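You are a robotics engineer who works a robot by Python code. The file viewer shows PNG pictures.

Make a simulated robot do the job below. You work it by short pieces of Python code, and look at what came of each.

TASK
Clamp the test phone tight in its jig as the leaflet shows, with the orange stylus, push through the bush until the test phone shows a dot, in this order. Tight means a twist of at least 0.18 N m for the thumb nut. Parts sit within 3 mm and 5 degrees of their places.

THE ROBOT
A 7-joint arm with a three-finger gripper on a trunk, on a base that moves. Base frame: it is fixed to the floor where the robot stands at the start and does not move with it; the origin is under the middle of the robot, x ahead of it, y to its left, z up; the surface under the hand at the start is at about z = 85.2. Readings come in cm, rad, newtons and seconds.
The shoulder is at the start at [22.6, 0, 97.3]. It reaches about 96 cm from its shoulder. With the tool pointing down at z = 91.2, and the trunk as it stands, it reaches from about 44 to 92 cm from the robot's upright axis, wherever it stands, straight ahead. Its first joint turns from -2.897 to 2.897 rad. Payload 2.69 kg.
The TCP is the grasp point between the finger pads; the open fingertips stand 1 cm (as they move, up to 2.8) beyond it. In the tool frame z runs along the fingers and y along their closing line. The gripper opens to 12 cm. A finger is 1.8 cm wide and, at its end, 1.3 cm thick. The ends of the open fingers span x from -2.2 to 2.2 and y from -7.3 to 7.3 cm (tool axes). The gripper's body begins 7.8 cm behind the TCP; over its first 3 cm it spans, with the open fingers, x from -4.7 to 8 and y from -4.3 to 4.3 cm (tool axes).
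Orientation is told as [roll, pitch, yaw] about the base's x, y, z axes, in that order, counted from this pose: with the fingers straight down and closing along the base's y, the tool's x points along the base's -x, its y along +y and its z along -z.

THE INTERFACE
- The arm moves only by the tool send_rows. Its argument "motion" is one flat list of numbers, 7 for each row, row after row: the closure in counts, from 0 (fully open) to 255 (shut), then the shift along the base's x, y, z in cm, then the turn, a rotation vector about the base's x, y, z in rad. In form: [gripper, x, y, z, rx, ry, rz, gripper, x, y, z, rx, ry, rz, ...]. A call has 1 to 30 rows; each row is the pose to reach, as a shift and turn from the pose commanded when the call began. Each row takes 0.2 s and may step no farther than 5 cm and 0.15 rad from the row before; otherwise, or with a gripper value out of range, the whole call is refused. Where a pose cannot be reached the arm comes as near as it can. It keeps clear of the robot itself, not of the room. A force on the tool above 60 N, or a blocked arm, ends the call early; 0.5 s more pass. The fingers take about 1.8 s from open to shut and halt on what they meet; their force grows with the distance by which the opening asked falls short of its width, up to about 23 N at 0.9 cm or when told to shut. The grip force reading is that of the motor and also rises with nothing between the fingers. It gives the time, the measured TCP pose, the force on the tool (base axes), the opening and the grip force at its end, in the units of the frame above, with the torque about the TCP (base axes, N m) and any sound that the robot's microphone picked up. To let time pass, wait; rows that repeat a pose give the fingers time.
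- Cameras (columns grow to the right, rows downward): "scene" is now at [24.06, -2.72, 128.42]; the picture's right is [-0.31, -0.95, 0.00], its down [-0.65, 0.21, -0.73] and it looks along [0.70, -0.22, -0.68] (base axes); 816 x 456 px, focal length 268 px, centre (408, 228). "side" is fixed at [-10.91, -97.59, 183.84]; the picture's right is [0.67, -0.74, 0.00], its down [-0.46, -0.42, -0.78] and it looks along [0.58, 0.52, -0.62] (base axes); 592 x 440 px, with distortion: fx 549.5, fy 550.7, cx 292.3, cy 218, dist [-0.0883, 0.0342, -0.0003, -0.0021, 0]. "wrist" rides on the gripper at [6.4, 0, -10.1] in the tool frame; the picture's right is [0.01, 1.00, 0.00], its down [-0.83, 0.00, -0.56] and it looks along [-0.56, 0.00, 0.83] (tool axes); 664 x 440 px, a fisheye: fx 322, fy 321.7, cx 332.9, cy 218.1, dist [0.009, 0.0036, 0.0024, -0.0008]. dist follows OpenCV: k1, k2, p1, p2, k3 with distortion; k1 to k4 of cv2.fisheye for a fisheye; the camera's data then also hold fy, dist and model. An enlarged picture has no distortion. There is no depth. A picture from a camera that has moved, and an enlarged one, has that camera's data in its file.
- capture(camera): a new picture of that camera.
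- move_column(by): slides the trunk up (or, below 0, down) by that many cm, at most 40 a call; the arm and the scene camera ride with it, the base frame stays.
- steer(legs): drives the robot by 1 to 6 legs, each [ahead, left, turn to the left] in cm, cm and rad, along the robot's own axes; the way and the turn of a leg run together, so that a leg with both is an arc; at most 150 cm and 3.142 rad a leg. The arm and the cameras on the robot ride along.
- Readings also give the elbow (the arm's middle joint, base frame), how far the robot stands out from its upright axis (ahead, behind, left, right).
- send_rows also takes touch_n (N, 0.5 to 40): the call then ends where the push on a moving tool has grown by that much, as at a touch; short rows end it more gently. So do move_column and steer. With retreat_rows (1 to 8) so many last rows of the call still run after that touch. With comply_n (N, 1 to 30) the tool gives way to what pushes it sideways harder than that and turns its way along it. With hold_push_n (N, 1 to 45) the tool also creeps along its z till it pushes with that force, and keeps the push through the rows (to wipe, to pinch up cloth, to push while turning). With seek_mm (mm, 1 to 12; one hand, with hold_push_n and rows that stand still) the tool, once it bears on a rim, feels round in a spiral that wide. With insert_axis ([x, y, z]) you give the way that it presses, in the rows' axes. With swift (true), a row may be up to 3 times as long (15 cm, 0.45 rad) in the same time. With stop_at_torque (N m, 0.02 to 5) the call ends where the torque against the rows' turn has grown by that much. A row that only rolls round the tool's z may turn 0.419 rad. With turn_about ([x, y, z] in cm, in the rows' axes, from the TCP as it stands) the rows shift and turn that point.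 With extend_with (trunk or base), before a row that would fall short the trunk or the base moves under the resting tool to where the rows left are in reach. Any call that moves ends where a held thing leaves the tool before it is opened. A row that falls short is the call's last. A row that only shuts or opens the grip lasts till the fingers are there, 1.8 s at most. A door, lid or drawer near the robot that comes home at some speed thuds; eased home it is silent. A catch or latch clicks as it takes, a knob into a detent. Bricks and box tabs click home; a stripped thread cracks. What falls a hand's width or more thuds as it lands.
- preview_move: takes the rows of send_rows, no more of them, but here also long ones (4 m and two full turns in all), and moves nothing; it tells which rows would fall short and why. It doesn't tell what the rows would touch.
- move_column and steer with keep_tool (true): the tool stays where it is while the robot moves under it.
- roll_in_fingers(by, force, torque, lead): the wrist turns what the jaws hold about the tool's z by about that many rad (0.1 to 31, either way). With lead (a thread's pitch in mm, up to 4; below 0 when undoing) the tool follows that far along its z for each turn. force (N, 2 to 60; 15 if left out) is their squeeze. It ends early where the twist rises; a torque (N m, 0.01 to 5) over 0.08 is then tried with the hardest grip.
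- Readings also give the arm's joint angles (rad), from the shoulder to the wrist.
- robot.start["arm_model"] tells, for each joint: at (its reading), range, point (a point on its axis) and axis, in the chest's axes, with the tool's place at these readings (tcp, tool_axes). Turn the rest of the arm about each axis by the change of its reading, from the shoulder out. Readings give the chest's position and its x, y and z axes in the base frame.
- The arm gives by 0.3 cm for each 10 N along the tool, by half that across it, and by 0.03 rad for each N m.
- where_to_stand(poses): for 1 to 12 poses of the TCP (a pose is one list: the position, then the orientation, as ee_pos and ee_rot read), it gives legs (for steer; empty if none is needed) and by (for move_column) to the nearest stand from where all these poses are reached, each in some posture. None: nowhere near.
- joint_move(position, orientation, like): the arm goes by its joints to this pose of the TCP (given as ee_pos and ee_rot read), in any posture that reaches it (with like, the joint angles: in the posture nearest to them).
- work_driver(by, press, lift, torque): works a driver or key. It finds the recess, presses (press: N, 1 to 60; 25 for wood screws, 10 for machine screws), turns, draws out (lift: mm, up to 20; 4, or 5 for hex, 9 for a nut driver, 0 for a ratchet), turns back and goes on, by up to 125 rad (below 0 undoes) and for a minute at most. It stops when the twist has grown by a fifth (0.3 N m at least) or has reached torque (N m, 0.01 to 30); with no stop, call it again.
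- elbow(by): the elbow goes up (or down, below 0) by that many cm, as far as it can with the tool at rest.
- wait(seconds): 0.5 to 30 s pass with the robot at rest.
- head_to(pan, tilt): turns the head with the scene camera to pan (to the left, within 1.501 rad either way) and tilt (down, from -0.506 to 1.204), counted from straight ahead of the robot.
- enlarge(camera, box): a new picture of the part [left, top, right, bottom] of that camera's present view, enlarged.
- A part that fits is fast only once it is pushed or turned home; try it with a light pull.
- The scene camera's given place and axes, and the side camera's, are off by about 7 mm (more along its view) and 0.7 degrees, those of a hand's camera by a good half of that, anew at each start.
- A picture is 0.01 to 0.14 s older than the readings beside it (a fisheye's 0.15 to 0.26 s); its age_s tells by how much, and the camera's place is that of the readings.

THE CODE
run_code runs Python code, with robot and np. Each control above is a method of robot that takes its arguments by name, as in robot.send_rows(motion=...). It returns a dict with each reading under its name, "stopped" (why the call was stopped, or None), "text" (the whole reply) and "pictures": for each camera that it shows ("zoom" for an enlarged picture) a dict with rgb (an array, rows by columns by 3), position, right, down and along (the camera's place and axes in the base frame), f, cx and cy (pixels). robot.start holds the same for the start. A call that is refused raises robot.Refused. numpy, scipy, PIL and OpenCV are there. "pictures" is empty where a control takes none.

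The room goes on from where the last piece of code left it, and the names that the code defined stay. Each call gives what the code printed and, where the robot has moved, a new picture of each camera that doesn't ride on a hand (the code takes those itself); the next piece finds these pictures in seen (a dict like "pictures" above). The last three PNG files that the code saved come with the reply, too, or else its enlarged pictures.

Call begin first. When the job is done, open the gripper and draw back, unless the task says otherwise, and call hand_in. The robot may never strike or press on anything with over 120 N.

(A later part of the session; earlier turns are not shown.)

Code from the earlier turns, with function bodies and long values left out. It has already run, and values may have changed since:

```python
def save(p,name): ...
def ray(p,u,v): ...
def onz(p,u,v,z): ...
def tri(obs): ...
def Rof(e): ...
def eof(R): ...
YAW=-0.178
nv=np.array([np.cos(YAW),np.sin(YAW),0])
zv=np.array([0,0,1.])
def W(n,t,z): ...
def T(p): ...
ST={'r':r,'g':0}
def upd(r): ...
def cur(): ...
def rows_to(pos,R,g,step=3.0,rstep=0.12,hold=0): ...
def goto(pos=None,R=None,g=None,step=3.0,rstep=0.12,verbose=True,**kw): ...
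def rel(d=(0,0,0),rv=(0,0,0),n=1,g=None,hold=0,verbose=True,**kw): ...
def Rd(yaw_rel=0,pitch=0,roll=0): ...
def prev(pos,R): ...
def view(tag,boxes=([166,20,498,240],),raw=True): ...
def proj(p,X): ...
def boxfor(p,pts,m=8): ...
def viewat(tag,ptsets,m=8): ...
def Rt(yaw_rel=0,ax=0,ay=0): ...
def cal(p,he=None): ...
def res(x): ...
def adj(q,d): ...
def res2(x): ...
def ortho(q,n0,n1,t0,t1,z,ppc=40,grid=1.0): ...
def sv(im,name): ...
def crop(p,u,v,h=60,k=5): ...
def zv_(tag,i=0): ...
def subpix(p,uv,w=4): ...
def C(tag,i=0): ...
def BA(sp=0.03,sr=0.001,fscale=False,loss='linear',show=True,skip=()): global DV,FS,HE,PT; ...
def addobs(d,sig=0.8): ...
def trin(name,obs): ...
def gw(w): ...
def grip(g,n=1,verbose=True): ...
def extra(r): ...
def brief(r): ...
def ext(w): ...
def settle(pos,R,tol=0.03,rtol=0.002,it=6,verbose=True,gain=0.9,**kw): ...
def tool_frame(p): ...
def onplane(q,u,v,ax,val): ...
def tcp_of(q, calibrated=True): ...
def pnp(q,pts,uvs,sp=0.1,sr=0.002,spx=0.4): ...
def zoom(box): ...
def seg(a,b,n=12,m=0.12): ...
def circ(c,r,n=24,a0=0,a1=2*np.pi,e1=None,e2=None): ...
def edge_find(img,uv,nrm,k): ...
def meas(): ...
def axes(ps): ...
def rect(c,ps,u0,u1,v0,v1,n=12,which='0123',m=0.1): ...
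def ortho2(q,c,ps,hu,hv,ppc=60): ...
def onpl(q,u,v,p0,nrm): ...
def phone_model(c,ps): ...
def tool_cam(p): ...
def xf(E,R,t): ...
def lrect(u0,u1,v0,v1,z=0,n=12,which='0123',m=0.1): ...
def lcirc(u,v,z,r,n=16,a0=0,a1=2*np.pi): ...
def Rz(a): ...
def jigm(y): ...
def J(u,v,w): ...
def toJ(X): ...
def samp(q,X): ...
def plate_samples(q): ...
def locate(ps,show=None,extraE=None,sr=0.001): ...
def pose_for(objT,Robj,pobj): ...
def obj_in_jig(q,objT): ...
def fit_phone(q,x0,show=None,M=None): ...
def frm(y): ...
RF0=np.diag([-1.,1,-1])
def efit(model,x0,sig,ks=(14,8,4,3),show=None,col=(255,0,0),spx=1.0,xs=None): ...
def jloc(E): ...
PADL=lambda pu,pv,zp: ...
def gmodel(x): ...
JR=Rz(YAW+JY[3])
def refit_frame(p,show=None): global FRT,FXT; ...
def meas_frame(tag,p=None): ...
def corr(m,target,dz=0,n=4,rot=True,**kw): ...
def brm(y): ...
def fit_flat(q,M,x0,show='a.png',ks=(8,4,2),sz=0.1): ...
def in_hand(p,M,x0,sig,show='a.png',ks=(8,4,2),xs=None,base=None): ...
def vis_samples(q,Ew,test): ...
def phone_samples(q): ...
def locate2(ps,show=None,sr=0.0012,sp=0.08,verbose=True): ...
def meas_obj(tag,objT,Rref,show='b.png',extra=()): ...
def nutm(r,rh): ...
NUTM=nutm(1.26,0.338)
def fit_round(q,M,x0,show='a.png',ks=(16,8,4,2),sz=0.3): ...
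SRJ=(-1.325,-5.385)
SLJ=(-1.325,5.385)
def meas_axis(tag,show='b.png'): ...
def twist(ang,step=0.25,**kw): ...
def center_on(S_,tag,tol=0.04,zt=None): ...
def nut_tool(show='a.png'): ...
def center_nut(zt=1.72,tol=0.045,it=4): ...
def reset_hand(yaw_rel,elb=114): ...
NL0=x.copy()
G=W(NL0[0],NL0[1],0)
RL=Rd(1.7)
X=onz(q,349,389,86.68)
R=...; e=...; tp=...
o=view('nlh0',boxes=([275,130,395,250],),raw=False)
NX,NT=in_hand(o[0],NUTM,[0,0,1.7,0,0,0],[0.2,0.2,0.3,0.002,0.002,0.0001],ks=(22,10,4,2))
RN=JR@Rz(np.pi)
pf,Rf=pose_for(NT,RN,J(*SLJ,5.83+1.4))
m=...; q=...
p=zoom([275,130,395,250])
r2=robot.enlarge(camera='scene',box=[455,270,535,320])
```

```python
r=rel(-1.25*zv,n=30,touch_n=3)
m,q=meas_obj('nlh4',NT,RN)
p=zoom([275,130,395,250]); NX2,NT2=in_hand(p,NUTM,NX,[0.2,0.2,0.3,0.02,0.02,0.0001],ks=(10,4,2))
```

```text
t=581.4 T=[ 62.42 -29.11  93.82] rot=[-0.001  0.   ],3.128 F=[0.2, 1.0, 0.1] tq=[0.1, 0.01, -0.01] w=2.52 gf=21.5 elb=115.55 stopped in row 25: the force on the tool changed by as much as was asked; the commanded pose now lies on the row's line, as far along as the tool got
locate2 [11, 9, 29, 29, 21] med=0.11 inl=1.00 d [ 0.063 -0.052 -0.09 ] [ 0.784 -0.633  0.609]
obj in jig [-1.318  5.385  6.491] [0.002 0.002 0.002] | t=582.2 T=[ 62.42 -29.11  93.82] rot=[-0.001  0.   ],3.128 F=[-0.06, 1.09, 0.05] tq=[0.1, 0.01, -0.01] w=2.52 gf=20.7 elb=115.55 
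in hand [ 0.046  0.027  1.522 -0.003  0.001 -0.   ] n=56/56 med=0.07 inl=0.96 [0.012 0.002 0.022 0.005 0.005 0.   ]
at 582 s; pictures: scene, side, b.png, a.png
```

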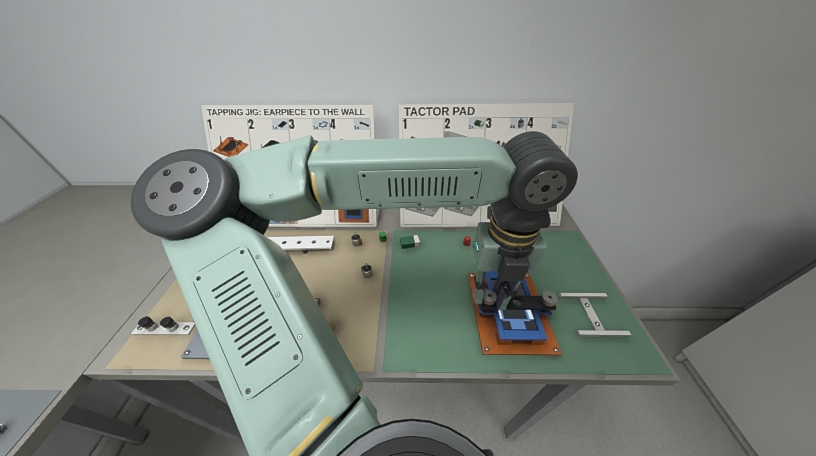

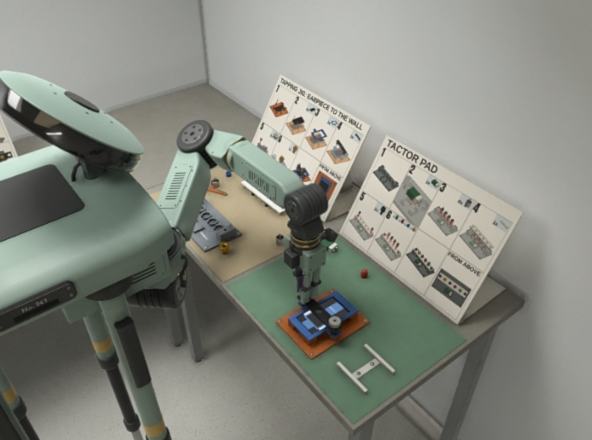

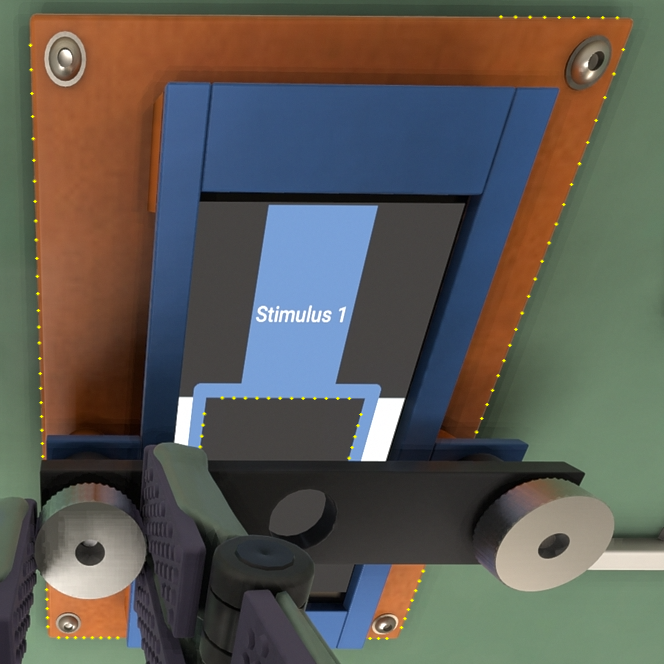

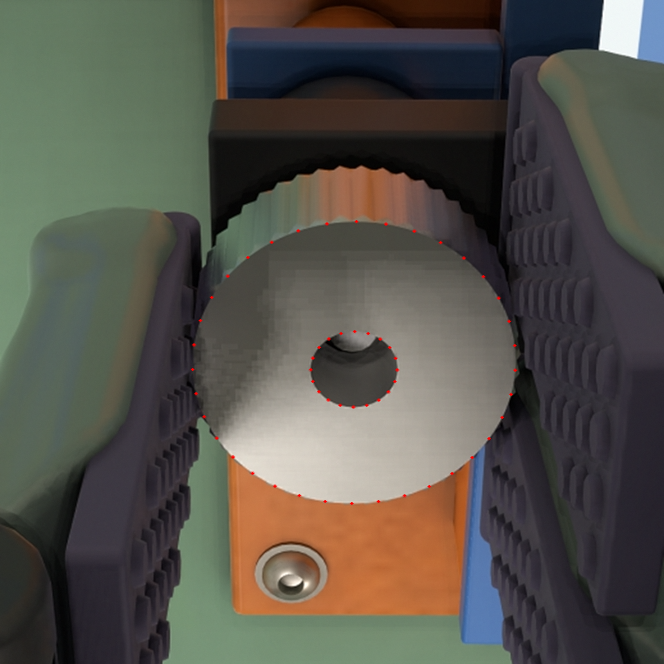

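```python
grip(gw(1.8),n=2)
r=twist(3.0,step=0.14,hold_push_n=3,stop_at_torque=0.1)
grip(gw(3.4))
reset_hand(np.pi/2); center_nut()
r=upd(robot.roll_in_fingers(by=12,force=12,torque=0.06,lead=1.0)); print(brief(r),r['joint angles']); ST['g']=gw(r['width'])
nut_tool()
```

```text
t=582.8 T=[ 62.42 -29.11  93.82] rot=[-0.001  0.   ],3.130 F=[0.19, 1.3, -0.32] tq=[0.04, 0.0, 0.04] w=2.52 gf=13.7 elb=115.37 
t=587.6 T=[ 62.55 -29.1   93.75] rot=[-0.005 -0.001],0.126 F=[2.4, -2.0, 2.8] tq=[-0.02, -0.1, 0.03] w=2.47 gf=13.5 elb=100.7  1.265
t=588.6 T=[ 62.56 -29.1   93.75] rot=[-0.004 -0.001],0.126 F=[0.17, -0.19, -0.15] tq=[0.01, 0.02, 0.05] w=3.41 gf=0.0 elb=100.7 
t=591.3 T=[ 62.38 -29.2   93.69] rot=[-0.001  0.004],1.571 F=[-0.3, -0.1, -0.2] tq=[-0.01, 0.01, 0.0] w=3.41 gf=0.2 elb=114.16  -0.009
nut in tool [-0.049 -0.08   1.354] n=55/56 med=0.10 inl=0.98 nut z in jig 6.48
nut in tool [-0.053  0.019  1.614] n=56/56 med=0.08 inl=1.00 nut z in jig 6.43
nut in tool [0.047 0.022 1.818] n=56/56 med=0.11 inl=0.98 nut z in jig 6.43
nut in tool [-0.046 -0.084  1.71 ] n=56/56 med=0.08 inl=1.00 nut z in jig 6.51
nut in tool [0.055 0.013 1.711] n=56/56 med=0.07 inl=0.98 nut z in jig 6.45
t=635.5 T=[ 62.54 -29.1   93.7 ] rot=[-0.004 -0.006],-1.010 F=[-0.18, -0.07, 0.11] tq=[0.01, 0.03, -0.04] w=3.81 gf=0.0 elb=100.96 fingers rolled: 12.008 | strokes: 5 [-0.618, 1.501, 1.038, 2.307, 1.25, 1.998, 2.41]
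nut in tool [-0.046  0.029  1.645] n=56/56 med=0.22 inl=0.79 nut z in jig 6.12
at 636 s; pictures: scene, side, a.png
```

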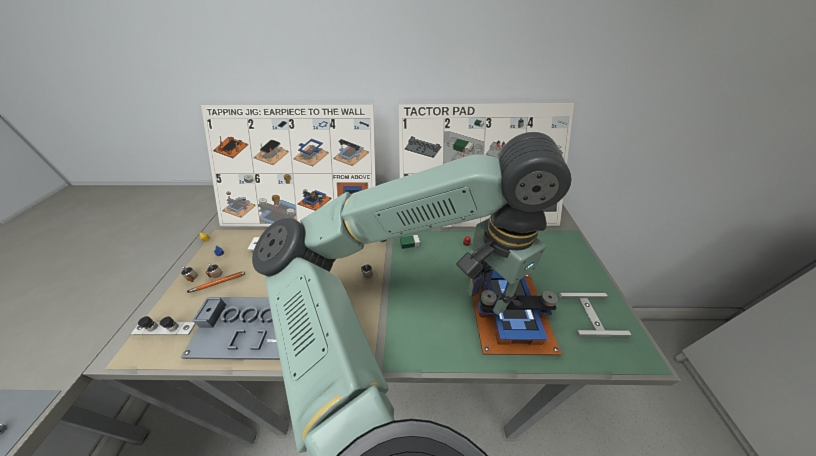

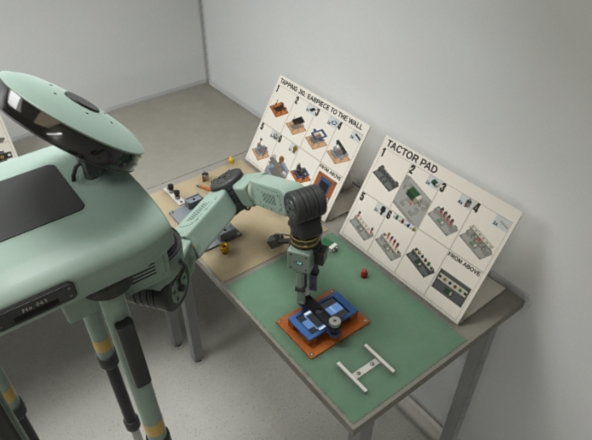

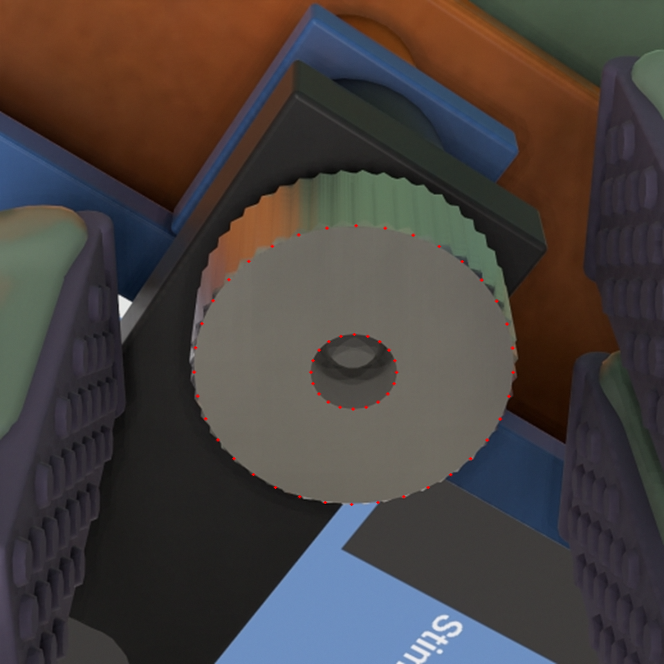

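```python
reset_hand(np.pi/2); center_nut(tol=0.055)
r=upd(robot.roll_in_fingers(by=14,force=12,torque=0.06,lead=1.0)); print(brief(r),r['joint angles']); ST['g']=gw(r['width'])
nut_tool()
r2=robot.enlarge(camera='side',box=[280,280,370,355]); save(r2['pictures']['zoom'],'c.png')
```

```text
t=639.7 T=[ 62.59 -29.07  93.73] rot=[-0.008 -0.004],1.575 F=[-0.9, 0.7, -0.8] tq=[-0.02, 0.01, -0.03] w=3.81 gf=0.0 elb=115.11  0.002
t=640.5 T=[ 62.59 -29.09  93.69] rot=[0.002 0.   ],1.575 F=[-0.2, -1.0, 0.3] tq=[0.03, 0.05, 0.02] w=3.81 gf=0.1 elb=115.03 
nut in tool [-0.018  0.013  1.629] n=56/56 med=0.07 inl=1.00 nut z in jig 6.28
nut in tool [-0.018  0.015  1.63 ] n=56/56 med=0.06 inl=1.00 nut z in jig 6.28
nut in tool [-0.018  0.015  1.73 ] n=56/56 med=0.05 inl=0.98 nut z in jig 6.26
t=680.9 T=[ 62.58 -29.12  93.85] rot=[-0.001 -0.007],-0.471 F=[-0.16, 0.04, 0.14] tq=[-0.01, 0.01, -0.01] w=3.81 gf=0.0 elb=103.73 fingers rolled: 9.285 | strokes: 5 | stopped: the twist at the wrist rose to the torque asked for [-0.654, 1.581, 1.075, 2.306, 1.222, 1.922, 1.899]
nut in tool [-0.043  0.047  1.844] n=56/56 med=0.14 inl=0.98 nut z in jig 6.14
at 681 s; pictures: scene, side, a.png, c.png
```

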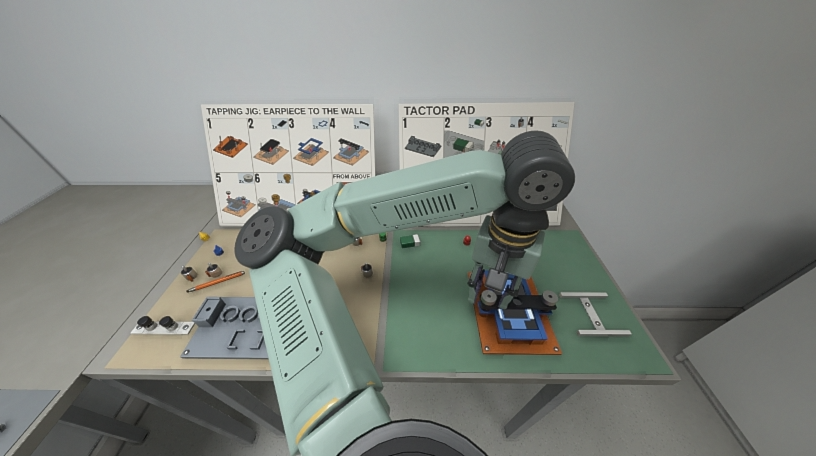

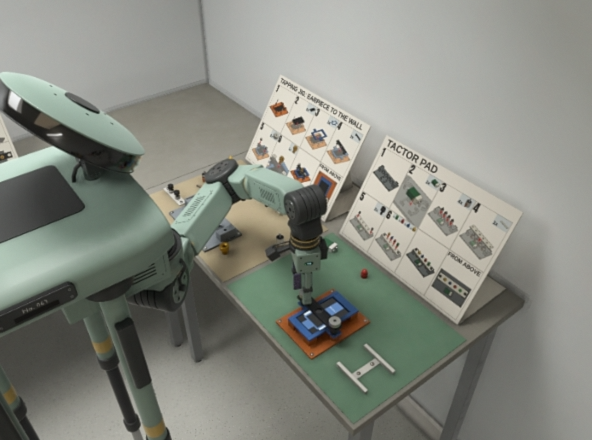

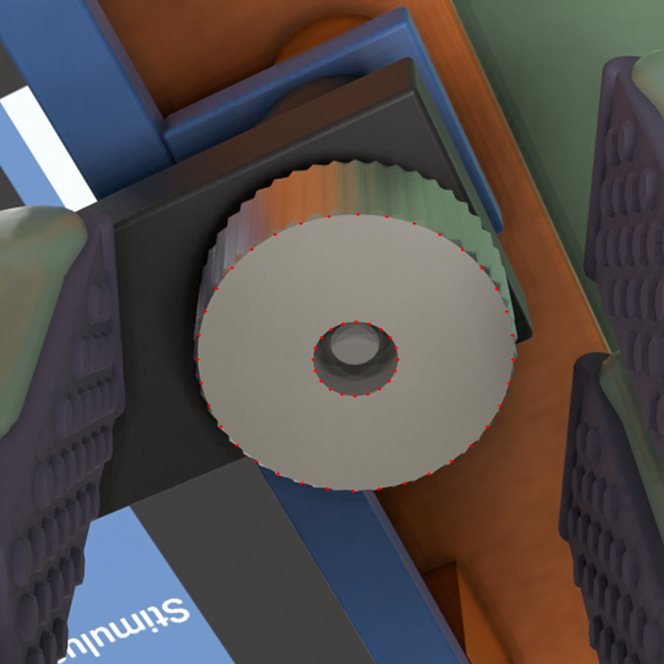

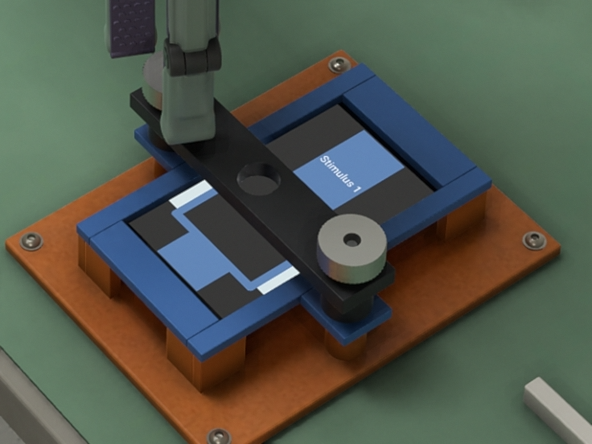

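```python
def tq(n=5):
    a=[];f=[]
    for i in range(n):
        r=upd(robot.wait(seconds=0.5)); a.append(r['torque']); f.append(r['mean force'])
        if extra(r): print(extra(r))
    return np.mean(a,0),np.mean(f,0)
def tighten(target,maxang=1.6,step=0.05):
    t0,f0=tq(6); print('free',t0,f0)
    grip(gw(2.3),verbose=False); grip(gw(1.2),n=2)
    t,f=tq(3); print('gripped',t,f); ang=0; log=[]
    while ang<maxang:
        s_=step if t[2]-t0[2]<target-0.08 else step/2
        r=rel((0,0,0),(0,0,-s_),n=2,verbose=False); ang+=s_
        if extra(r): print(extra(r))
        t,f=tq(4 if t[2]-t0[2]>0.12 else 2); log.append((ang,t[2]-t0[2])); print(f'ang {ang:.3f} yaw {ST["r"]["ee_rot"][2]-YAW:.3f} twist {t[2]-t0[2]:.3f} F {f} w {ST["r"]["width"]}')
        if t[2]-t0[2]>=target: break
    return log
reset_hand(np.pi/2); center_nut(zt=1.68,tol=0.055)
p0=zoom([275,130,395,250])
log=tighten(0.24)
p1=zoom([275,130,395,250]); sv(np.hstack([p0['rgb'],p1['rgb']]),'a.png')
```

```text
t=684.5 T=[ 62.5  -29.1   93.76] rot=[ 0.    -0.006],1.572 F=[-1.2, -0.1, 0.1] tq=[0.0, -0.04, 0.03] w=3.81 gf=0.1 elb=115.4  0.012
t=685.2 T=[ 62.48 -29.19  93.73] rot=[ 0.    -0.008],1.572 F=[0.1, 0.6, 0.7] tq=[0.01, 0.0, -0.01] w=3.81 gf=0.1 elb=115.5 
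nut in tool [-0.006 -0.042  1.84 ] n=56/56 med=0.14 inl=1.00 nut z in jig 5.92
nut in tool [-0.013  0.055  1.714] n=56/56 med=0.06 inl=1.00 nut z in jig 6.03
nut in tool [-0.013 -0.043  1.716] n=56/56 med=0.06 inl=1.00 nut z in jig 5.99
free [-0.012  0.018  0.008] [0.088 0.052 0.06 ]
t=692.8 T=[ 62.66 -29.18  93.64] rot=[-0.002  0.001],1.572 F=[2.9, -0.22, -0.11] tq=[0.03, 0.0, -0.02] w=2.52 gf=21.4 elb=115.27 
gripped [ 0.01   0.037 -0.023] [ 3.267 -0.343 -0.193]
ang 0.050 yaw 1.522 twist 0.032 F [ 2.955 -0.545  0.19 ] w 2.52
ang 0.100 yaw 1.471 twist 0.027 F [ 2.75  -0.73   0.285] w 2.52
ang 0.150 yaw 1.422 twist 0.037 F [ 3.105 -0.865  0.08 ] w 2.52
ang 0.200 yaw 1.374 twist 0.037 F [3.56  1.65  2.295] w 2.52
ang 0.250 yaw 1.326 twist 0.017 F [ 3.575 -0.585  2.055] w 2.52
ang 0.300 yaw 1.274 twist 0.047 F [ 3.415 -0.335  0.02 ] w 2.52
ang 0.350 yaw 1.225 twist 0.022 F [ 3.375 -0.73  -0.175] w 2.52
ang 0.400 yaw 1.175 twist 0.042 F [ 3.065 -1.055  0.085] w 2.52
ang 0.450 yaw 1.123 twist 0.032 F [ 3.015 -0.69   0.27 ] w 2.52
ang 0.500 yaw 1.075 twist 0.072 F [ 3.005 -0.425  0.33 ] w 2.52
ang 0.550 yaw 1.025 twist 0.052 F [ 3.045 -0.98   0.2  ] w 2.52
ang 0.600 yaw 0.974 twist -0.003 F [ 2.085 -0.605  0.11 ] w 2.52
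ang 0.650 yaw 0.922 twist 0.037 F [ 3.27  -0.35   0.235] w 2.52
ang 0.700 yaw 0.874 twist 0.017 F [ 3.655 -0.68  -0.025] w 2.48
ang 0.750 yaw 0.820 twist 0.037 F [ 3.395 -0.515  2.27 ] w 2.48
ang 0.800 yaw 0.774 twist 0.042 F [ 2.29  -3.455 -0.02 ] w 2.48
ang 0.850 yaw 0.726 twist 0.027 F [ 2.945 -2.63   2.57 ] w 2.48
ang 0.900 yaw 0.672 twist 0.052 F [ 2.385 -3.34  -0.115] w 2.48
ang 0.950 yaw 0.623 twist 0.017 F [ 2.79 -3.57  0.12] w 2.48
ang 1.000 yaw 0.575 twist 0.057 F [ 2.925 -1.88   2.55 ] w 2.48
ang 1.050 yaw 0.524 twist 0.037 F [ 2.785 -0.745  2.665] w 2.48
ang 1.100 yaw 0.474 twist 0.072 F [ 3.07  -1.165  2.485] w 2.48
ang 1.150 yaw 0.430 twist 0.057 F [ 3.11  -3.145  2.535] w 2.48
ang 1.200 yaw 0.375 twist 0.087 F [ 2.715 -3.39   0.005] w 2.48
ang 1.250 yaw 0.325 twist 0.072 F [ 2.315 -1.46  -0.02 ] w 2.49
ang 1.300 yaw 0.274 twist 0.067 F [-0.175 -2.705 -0.005] w 2.52
ang 1.350 yaw 0.221 twist 0.047 F [-0.44  -2.895 -0.485] w 2.52
ang 1.400 yaw 0.175 twist 0.097 F [-0.15  -0.155  0.125] w 2.52
ang 1.450 yaw 0.122 twist 0.022 F [-0.075  0.07  -0.01 ] w 2.52
ang 1.500 yaw 0.074 twist 0.022 F [ 0.09   0.115 -0.355] w 2.52
ang 1.550 yaw 0.028 twist 0.037 F [ 2.975  0.075 -0.065] w 2.52
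ang 1.600 yaw -0.027 twist 0.037 F [-0.4   -0.29   0.165] w 2.52
at 747 s; pictures: scene, side, a.png
```

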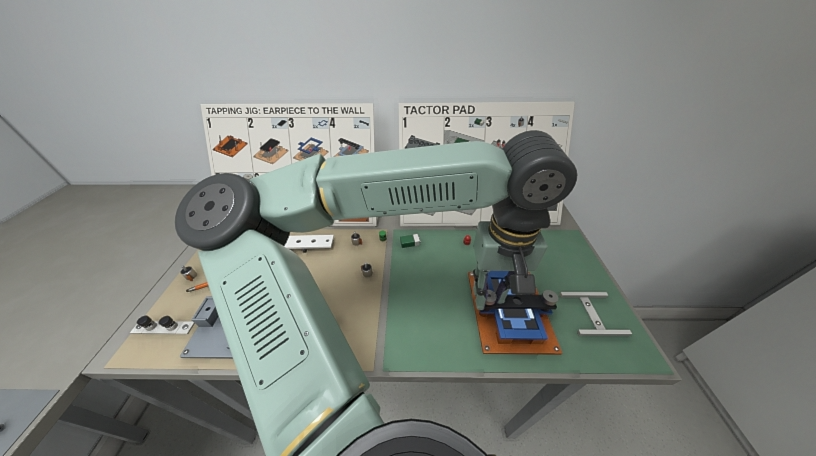

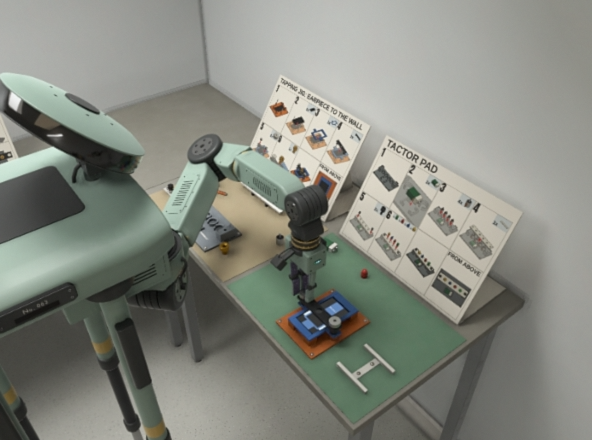

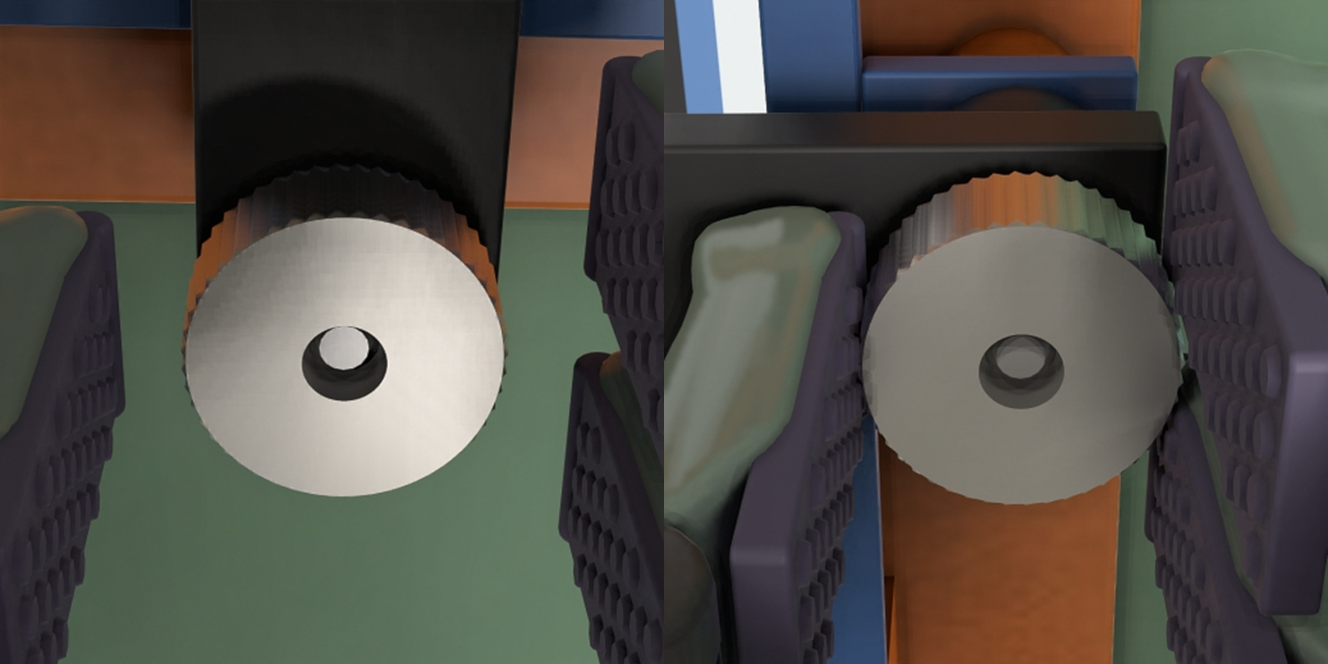

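```python
p0=zoom([275,130,395,250])
for lim in (0.1,):
    r=twist(0.3,step=0.02,stop_at_torque=lim)
    print([upd(robot.wait(seconds=0.5))['torque'][2] for i in range(3)])
p1=zoom([275,130,395,250]); sv(np.hstack([p0['rgb'],p1['rgb']]),'a.png')
```

```text
t=747.6 T=[ 62.45 -29.07  93.49] rot=[ 0.    -0.001],-0.037 F=[-0.4, -1.8, 0.2] tq=[0.0, 0.02, -0.06] w=2.52 gf=21.8 elb=110.78 stopped in row 2: the torque grew by the amount asked; the commanded pose is now the measured one 1.557
[-0.02, -0.06, 0.04]
at 749 s; pictures: scene, side, a.png
```

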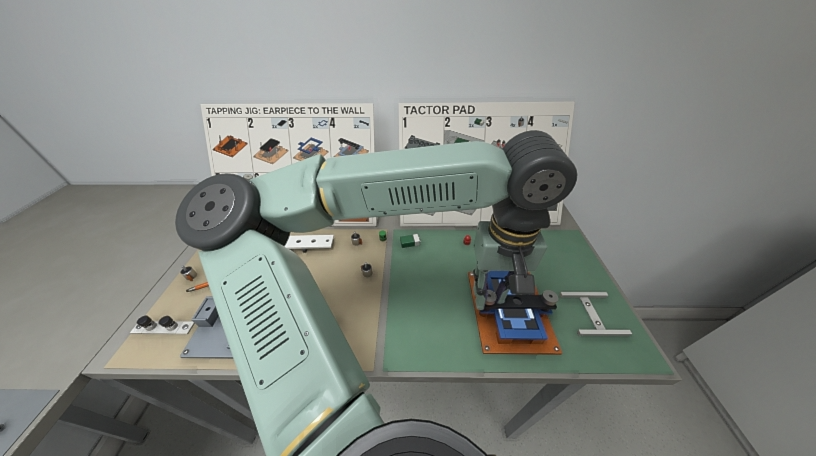

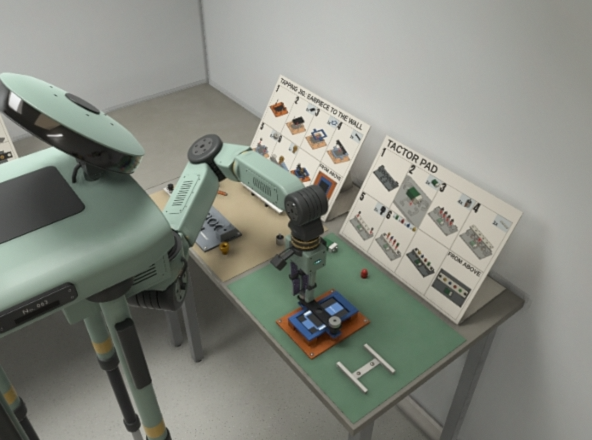

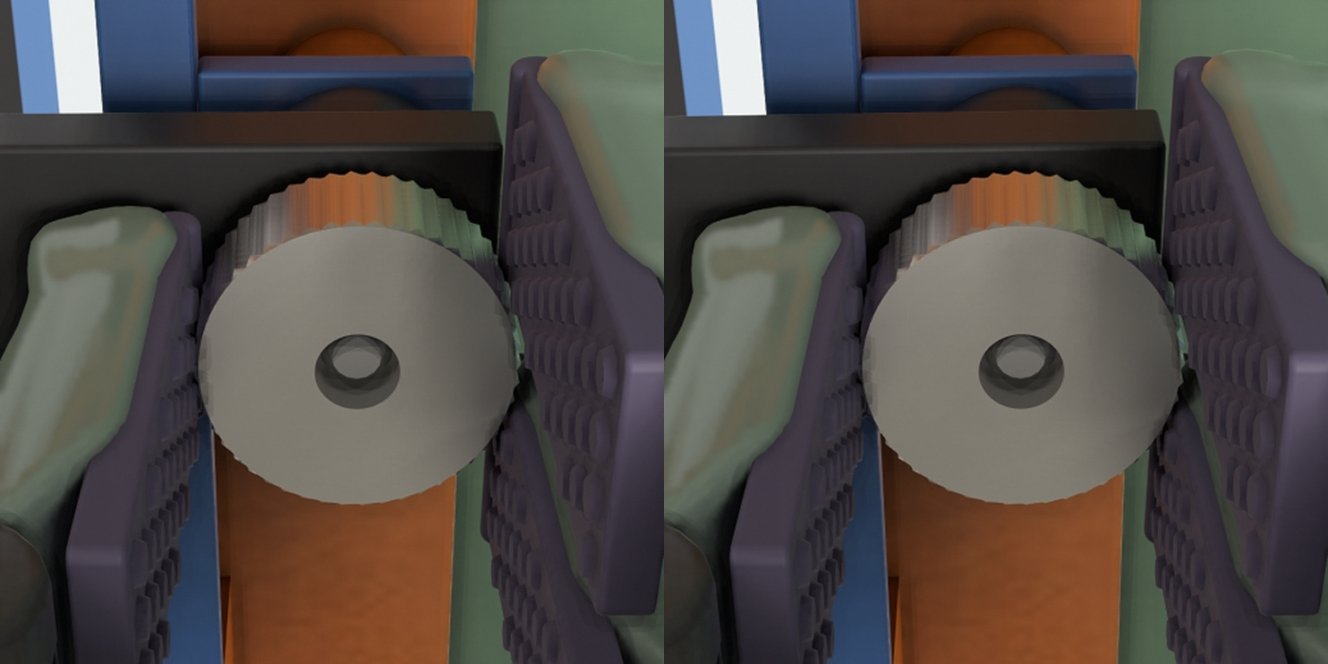

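```python
for lim in (0.15,0.19,0.23):
    y0=ST['r']['ee_rot'][2]
    r=twist(0.2,step=0.02,stop_at_torque=lim); print('  limit',lim,'turned',round(y0-r['ee_rot'][2],3))
    upd(robot.wait(seconds=0.8))
    if not r['stopped']: break
p1=zoom([275,130,395,250]); sv(np.hstack([p0['rgb'],p1['rgb']]),'a.png')
```

```text
t=750.1 T=[ 62.45 -29.08  93.49] rot=[0.002 0.   ],-0.058 F=[-0.3, 0.0, 0.2] tq=[-0.04, -0.01, -0.09] w=2.52 gf=21.8 elb=110.74 stopped in row 3: the torque grew by the amount asked; the commanded pose is now the measured one 1.574
  limit 0.15 turned 0.023
t=755.2 T=[ 62.44 -29.06  93.49] rot=[0. 0.],-0.249 F=[0.1, 0.3, 0.5] tq=[-0.03, 0.01, 0.17] w=2.52 gf=21.6 elb=111.85  1.78
  limit 0.19 turned 0.193
at 756 s; pictures: scene, side, a.png
```

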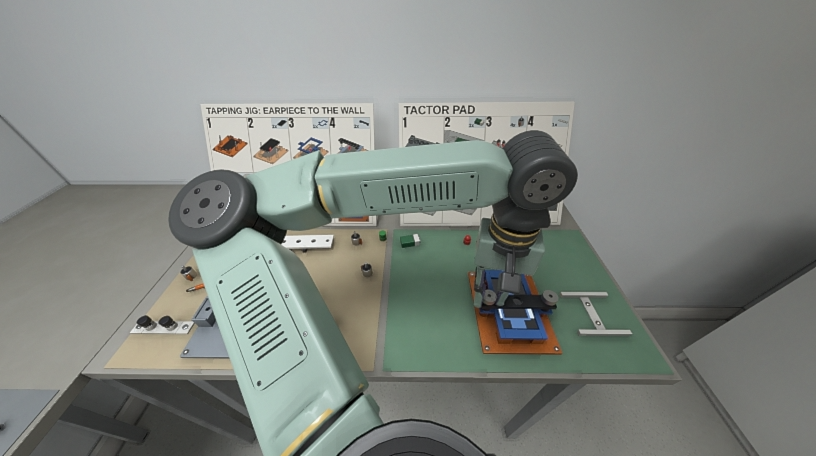

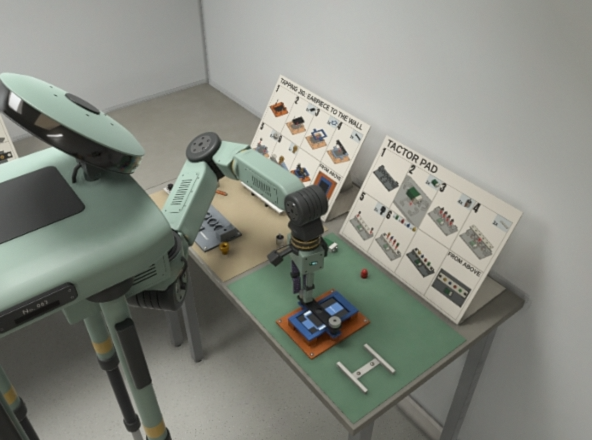

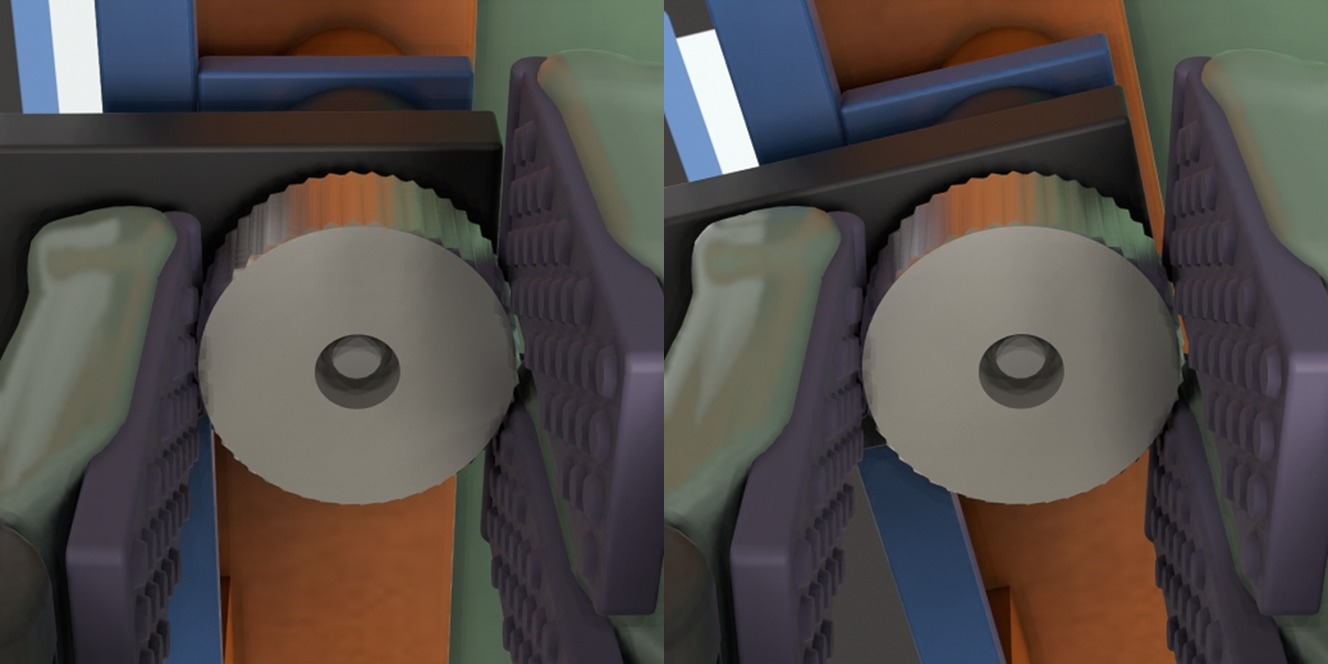

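```python
def regrip(yaw=np.pi/2):
    grip(gw(2.3),verbose=False); grip(gw(3.4),verbose=False)
    reset_hand(yaw); center_nut(zt=1.68,tol=0.055)
    grip(gw(2.3),verbose=False); grip(gw(1.2),n=2,verbose=False)
    t,f=tq(5); print('baseline',t,f); return t[2]
def turn_to(target,base,maxang=2.0,chunk=0.25):
    tot=0
    while tot<maxang:
        y0=ST['r']['ee_rot'][2]
        r=twist(chunk,step=0.025,stop_at_torque=float(max(0.03,target-base))); tot+=(y0-r['ee_rot'][2]+np.pi)%(2*np.pi)-np.pi
        print('   total',round(tot,3),'end twist',r['torque'][2],'base',round(base,3))
        if r['stopped'] or 'heard' in r['text']: return tot,True
        t,f=tq(4); base=t[2]
    return tot,False
b0=regrip()
p0=zoom([275,130,395,250])
print(turn_to(0.25,b0))
p1=zoom([275,130,395,250]); sv(np.hstack([p0['rgb'],p1['rgb']]),'a.png')
```

```text
t=759.0 T=[ 62.54 -29.23  93.7 ] rot=[0.003 0.   ],1.573 F=[0.8, -0.1, 0.7] tq=[-0.01, 0.03, 0.0] w=3.35 gf=0.0 elb=114.73  0.005
nut in tool [-0.039 -0.027  1.775] n=56/56 med=0.10 inl=1.00 nut z in jig 6.14
nut in tool [-0.038 -0.029  1.669] n=56/56 med=0.08 inl=1.00 nut z in jig 6.13
baseline [0.006 0.038 0.028] [ 0.144 -0.306  0.006]
t=768.4 T=[ 62.6  -28.98  93.63] rot=[0.003 0.   ],1.327 F=[0.8, -0.2, 0.3] tq=[-0.04, -0.04, 0.18] w=2.47 gf=21.8 elb=113.31  0.23
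   total 0.246 end twist 0.18 base 0.028
t=773.9 T=[ 62.59 -29.01  93.63] rot=[0.003 0.   ],1.082 F=[-0.8, -0.5, 2.4] tq=[0.0, 0.06, 0.24] w=2.47 gf=21.7 elb=111.81  0.454
   total 0.486 end twist 0.24 base 0.08
t=776.8 T=[ 62.59 -29.01  93.63] rot=[0.005 0.001],1.052 F=[0.0, 0.3, 1.0] tq=[0.02, -0.01, -0.07] w=2.47 gf=20.6 elb=111.88 stopped in row 3: the torque grew by the amount asked; the commanded pose is now the measured one 0.482
   total 0.508 end twist -0.07 base 0.095
(0.508, True)
at 777 s; pictures: scene, side, a.png
```

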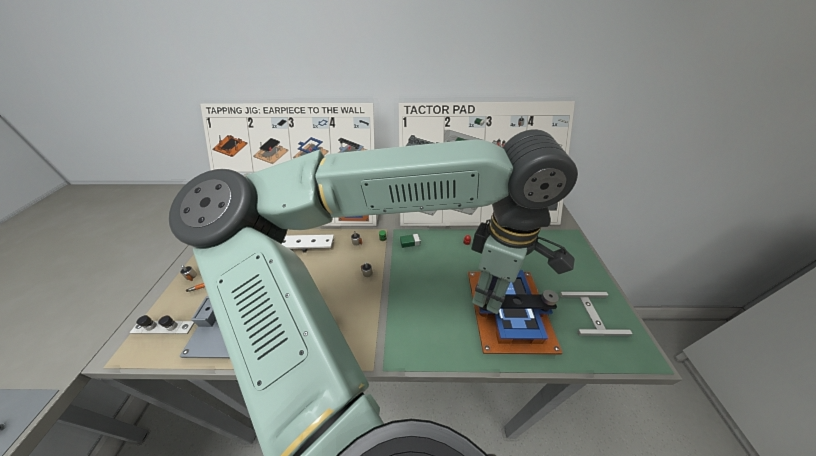

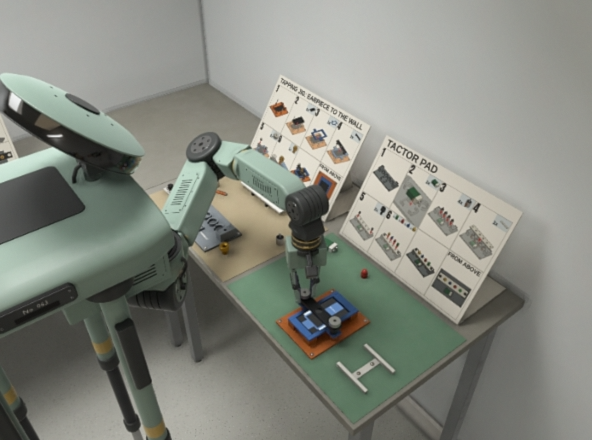

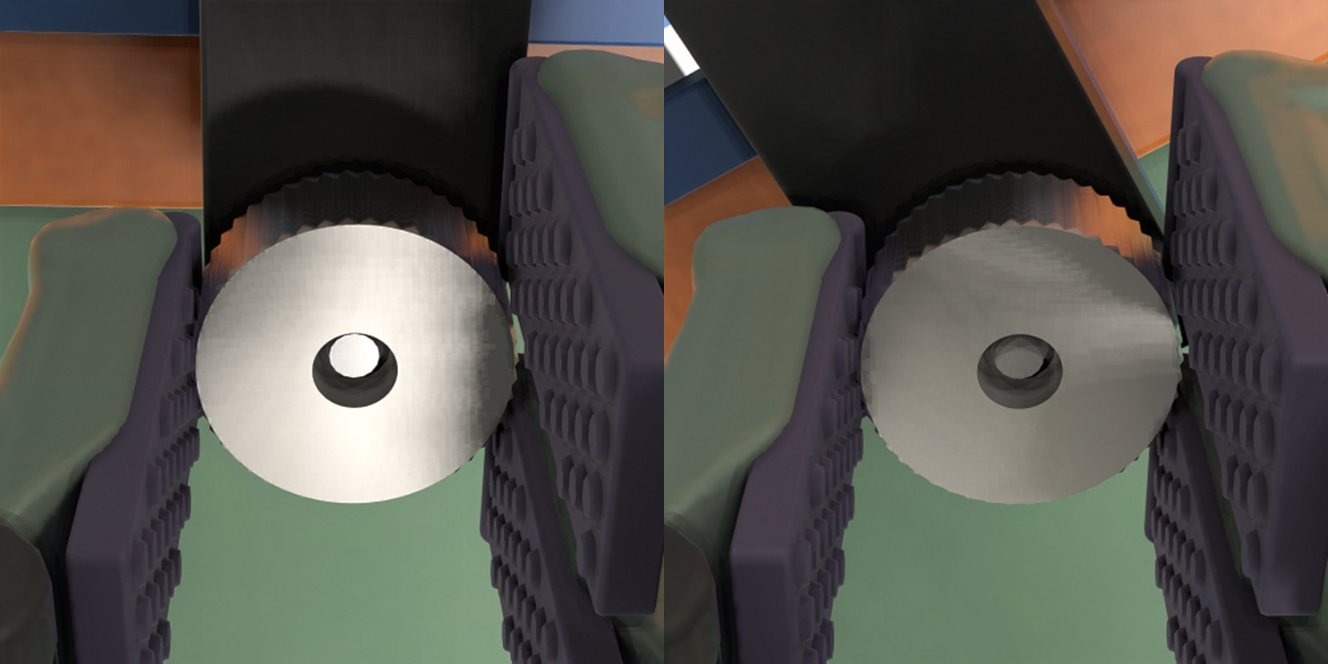

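```python
grip(gw(2.3),verbose=False); grip(gw(3.8),verbose=False)
r=rel(4*zv,n=6,touch_n=5)
goto(J(*SRJ,6.1+1.7+4),Rd(np.pi*0.9),step=2)
goto(J(*SRJ,6.1+1.7+1.6),Rd(np.pi*0.9),step=1,touch_n=4)
upd(robot.wait(seconds=0.6)); p=zoom([270,100,400,230]); qt=tool_cam(p)
x,info=efit(lambda x:[(qt,xf(NUTM,RF0,x[:3]))],[0,0,3.3],[0.3,0.3,0.3],ks=(30,14,5,2),show='b.png'); print(x,info)
_,R=cur(); r=rel(R@(x-[0,0,1.68]),n=8,touch_n=4)
b0=regrip(np.pi*0.9)
p0=zoom([275,130,395,250])
print(turn_to(0.25,b0,maxang=2.75))
p1=zoom([275,130,395,250]); sv(np.hstack([p0['rgb'],p1['rgb']]),'a.png')
```

```text
t=780.0 T=[ 62.64 -28.99  97.58] rot=[ 0.004 -0.001],1.061 F=[-0.2, 0.7, -0.4] tq=[0.02, 0.0, 0.02] w=3.85 gf=0.1 elb=113.46 
t=783.5 T=[ 62.14 -40.02  97.67] rot=[0.002 0.004],2.828 F=[0.4, 0.4, 0.1] tq=[-0.03, -0.01, 0.03] w=3.85 gf=0.0 elb=115.92 
t=784.9 T=[ 62.28 -40.02  95.29] rot=[0.003 0.001],2.824 F=[-0.4, -0.2, 0.1] tq=[0.02, 0.02, 0.02] w=3.85 gf=0.0 elb=115.14 
[-0.023 -0.126  3.367] n=56/56 med=0.07 inl=1.00
t=787.5 T=[ 62.38 -39.94  93.54] rot=[0.003 0.001],2.823 F=[-0.8, -1.0, -0.7] tq=[-0.02, 0.0, 0.02] w=3.85 gf=0.1 elb=114.47 
t=789.6 T=[ 62.35 -39.93  93.47] rot=[ 0.    -0.004],2.823 F=[0.8, 0.0, 0.6] tq=[0.02, -0.01, 0.03] w=3.33 gf=0.0 elb=114.47 
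nut in tool [-0.04   0.024  1.635] n=56/56 med=0.08 inl=1.00 nut z in jig 6.1
baseline [-0.004 -0.022 -0.032] [ 0.06   0.064 -0.086]
t=796.8 T=[ 62.37 -39.93  93.45] rot=[-0.002 -0.001],2.581 F=[-0.6, 0.1, -0.3] tq=[-0.03, 0.01, 0.11] w=2.51 gf=21.8 elb=113.14  -1.201
   total 0.241 end twist 0.11 base -0.032
t=801.9 T=[ 62.37 -39.94  93.45] rot=[-0.001  0.002],2.329 F=[0.7, 3.7, -0.1] tq=[-0.01, 0.0, 0.13] w=2.51 gf=21.7 elb=111.95  -0.963
   total 0.487 end twist 0.13 base 0.015
t=807.8 T=[ 62.39 -39.94  93.44] rot=[ 0.001 -0.002],2.075 F=[-0.2, 0.6, -0.9] tq=[-0.02, 0.03, 0.07] w=2.51 gf=22.0 elb=110.78  -0.721
   total 0.738 end twist 0.07 base 0.035
t=812.9 T=[ 62.46 -40.02  93.61] rot=[ 0.    -0.005],1.829 F=[-1.4, 1.0, -2.6] tq=[-0.01, 0.0, 0.18] w=2.49 gf=21.8 elb=111.27  -0.466
   total 0.981 end twist 0.18 base 0.013
t=818.8 T=[ 62.46 -40.01  93.62] rot=[0.002 0.001],1.586 F=[-0.7, 0.2, 0.1] tq=[-0.05, 0.01, 0.14] w=2.49 gf=21.4 elb=110.26  -0.237
   total 1.219 end twist 0.14 base 0.038
t=823.2 T=[ 62.45 -40.04  93.62] rot=[-0.004  0.   ],1.465 F=[0.0, 0.4, 0.2] tq=[0.03, -0.05, -0.1] w=2.55 gf=21.7 elb=111.02 stopped in row 6: the torque grew by the amount asked; the commanded pose is now the measured one -0.11
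   total 1.333 end twist -0.1 base 0.078
(1.3330000000000002, True)
at 823 s; pictures: scene, side, b.png, a.png
```

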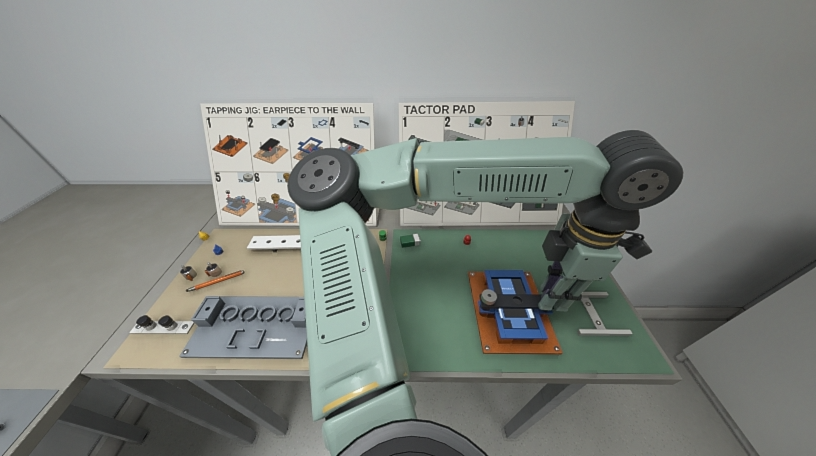

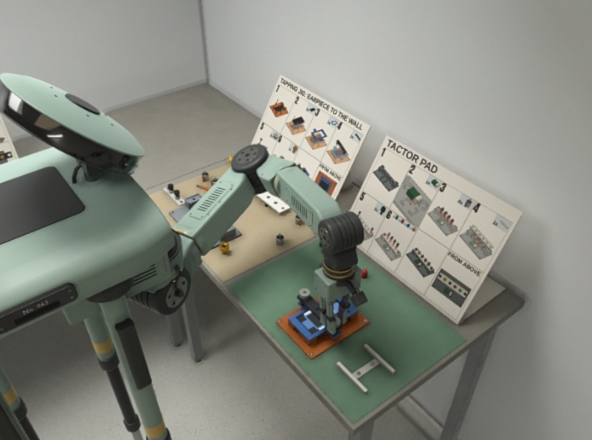

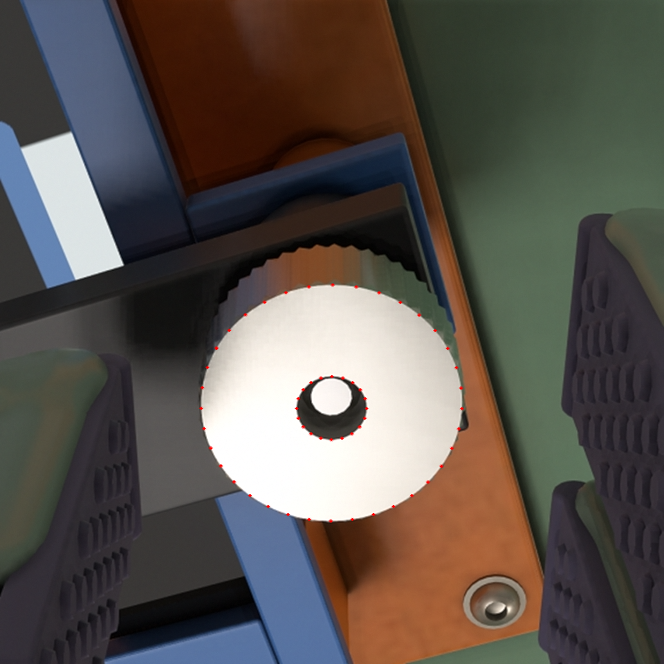

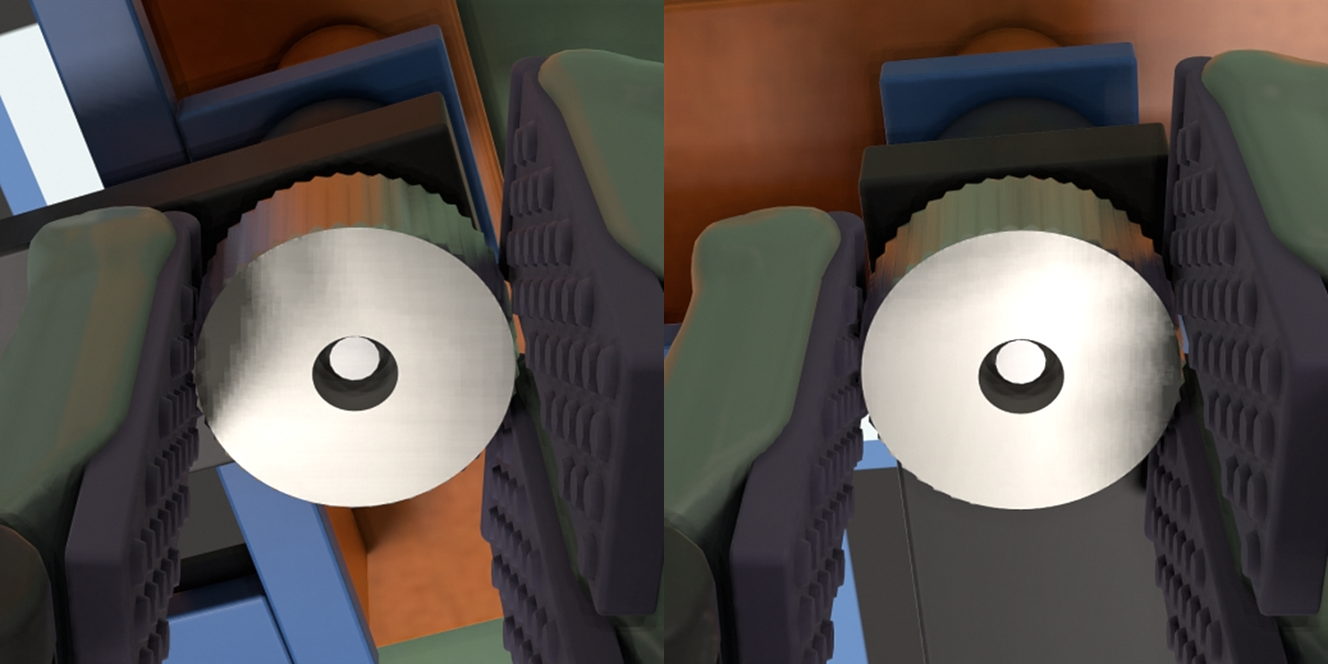

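```python
def turn_clean(target,maxang,yaw=np.pi*0.9):
    b=regrip(yaw); p0=zoom([275,130,395,250])
    y0=ST['r']['ee_rot'][2]
    r=twist(maxang,step=max(0.025,maxang/30),stop_at_torque=target); a=(y0-r['ee_rot'][2]+np.pi)%(2*np.pi)-np.pi
    print('turned',round(a,3),'end twist',r['torque'][2])
    upd(robot.wait(seconds=0.5)); p1=zoom([275,130,395,250]); sv(np.hstack([p0['rgb'],p1['rgb']]),'a.png'); return a,r
a,r=turn_clean(0.26,0.75)
if not r['stopped']: a,r=turn_clean(0.26,0.6)
```

```text
t=826.4 T=[ 62.35 -39.94  93.41] rot=[-0.004  0.   ],2.832 F=[0.0, 0.4, 0.1] tq=[-0.01, 0.01, 0.01] w=3.37 gf=0.1 elb=114.05  -1.442
nut in tool [-0.062  0.025  1.526] n=56/56 med=0.13 inl=0.98 nut z in jig 6.14
nut in tool [ 0.032 -0.005  1.672] n=56/56 med=0.14 inl=1.00 nut z in jig 6.07
baseline [-0.03   0.016 -0.026] [0.658 3.584 0.156]
t=840.2 T=[ 62.31 -39.86  93.48] rot=[-0.009  0.003],2.087 F=[0.2, 0.5, 0.3] tq=[0.0, 0.0, 0.24] w=2.5 gf=21.2 elb=110.26  -0.74
turned 0.742 end twist 0.24
t=843.6 T=[ 62.32 -39.89  93.6 ] rot=[-0.001 -0.005],2.828 F=[0.4, -0.6, 0.2] tq=[-0.04, -0.01, 0.03] w=3.37 gf=0.0 elb=114.27  -1.433
nut in tool [-0.052 -0.006  1.641] n=56/56 med=0.07 inl=1.00 nut z in jig 6.14
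baseline [-0.026  0.006  0.03 ] [ 3.184  2.966 -0.114]
t=854.9 T=[ 62.33 -39.92  93.6 ] rot=[-0.007  0.001],2.232 F=[3.2, -0.6, -0.2] tq=[-0.05, 0.03, 0.2] w=2.53 gf=21.5 elb=111.17  -0.878
turned 0.594 end twist 0.2
at 855 s; pictures: scene, side, a.png
```

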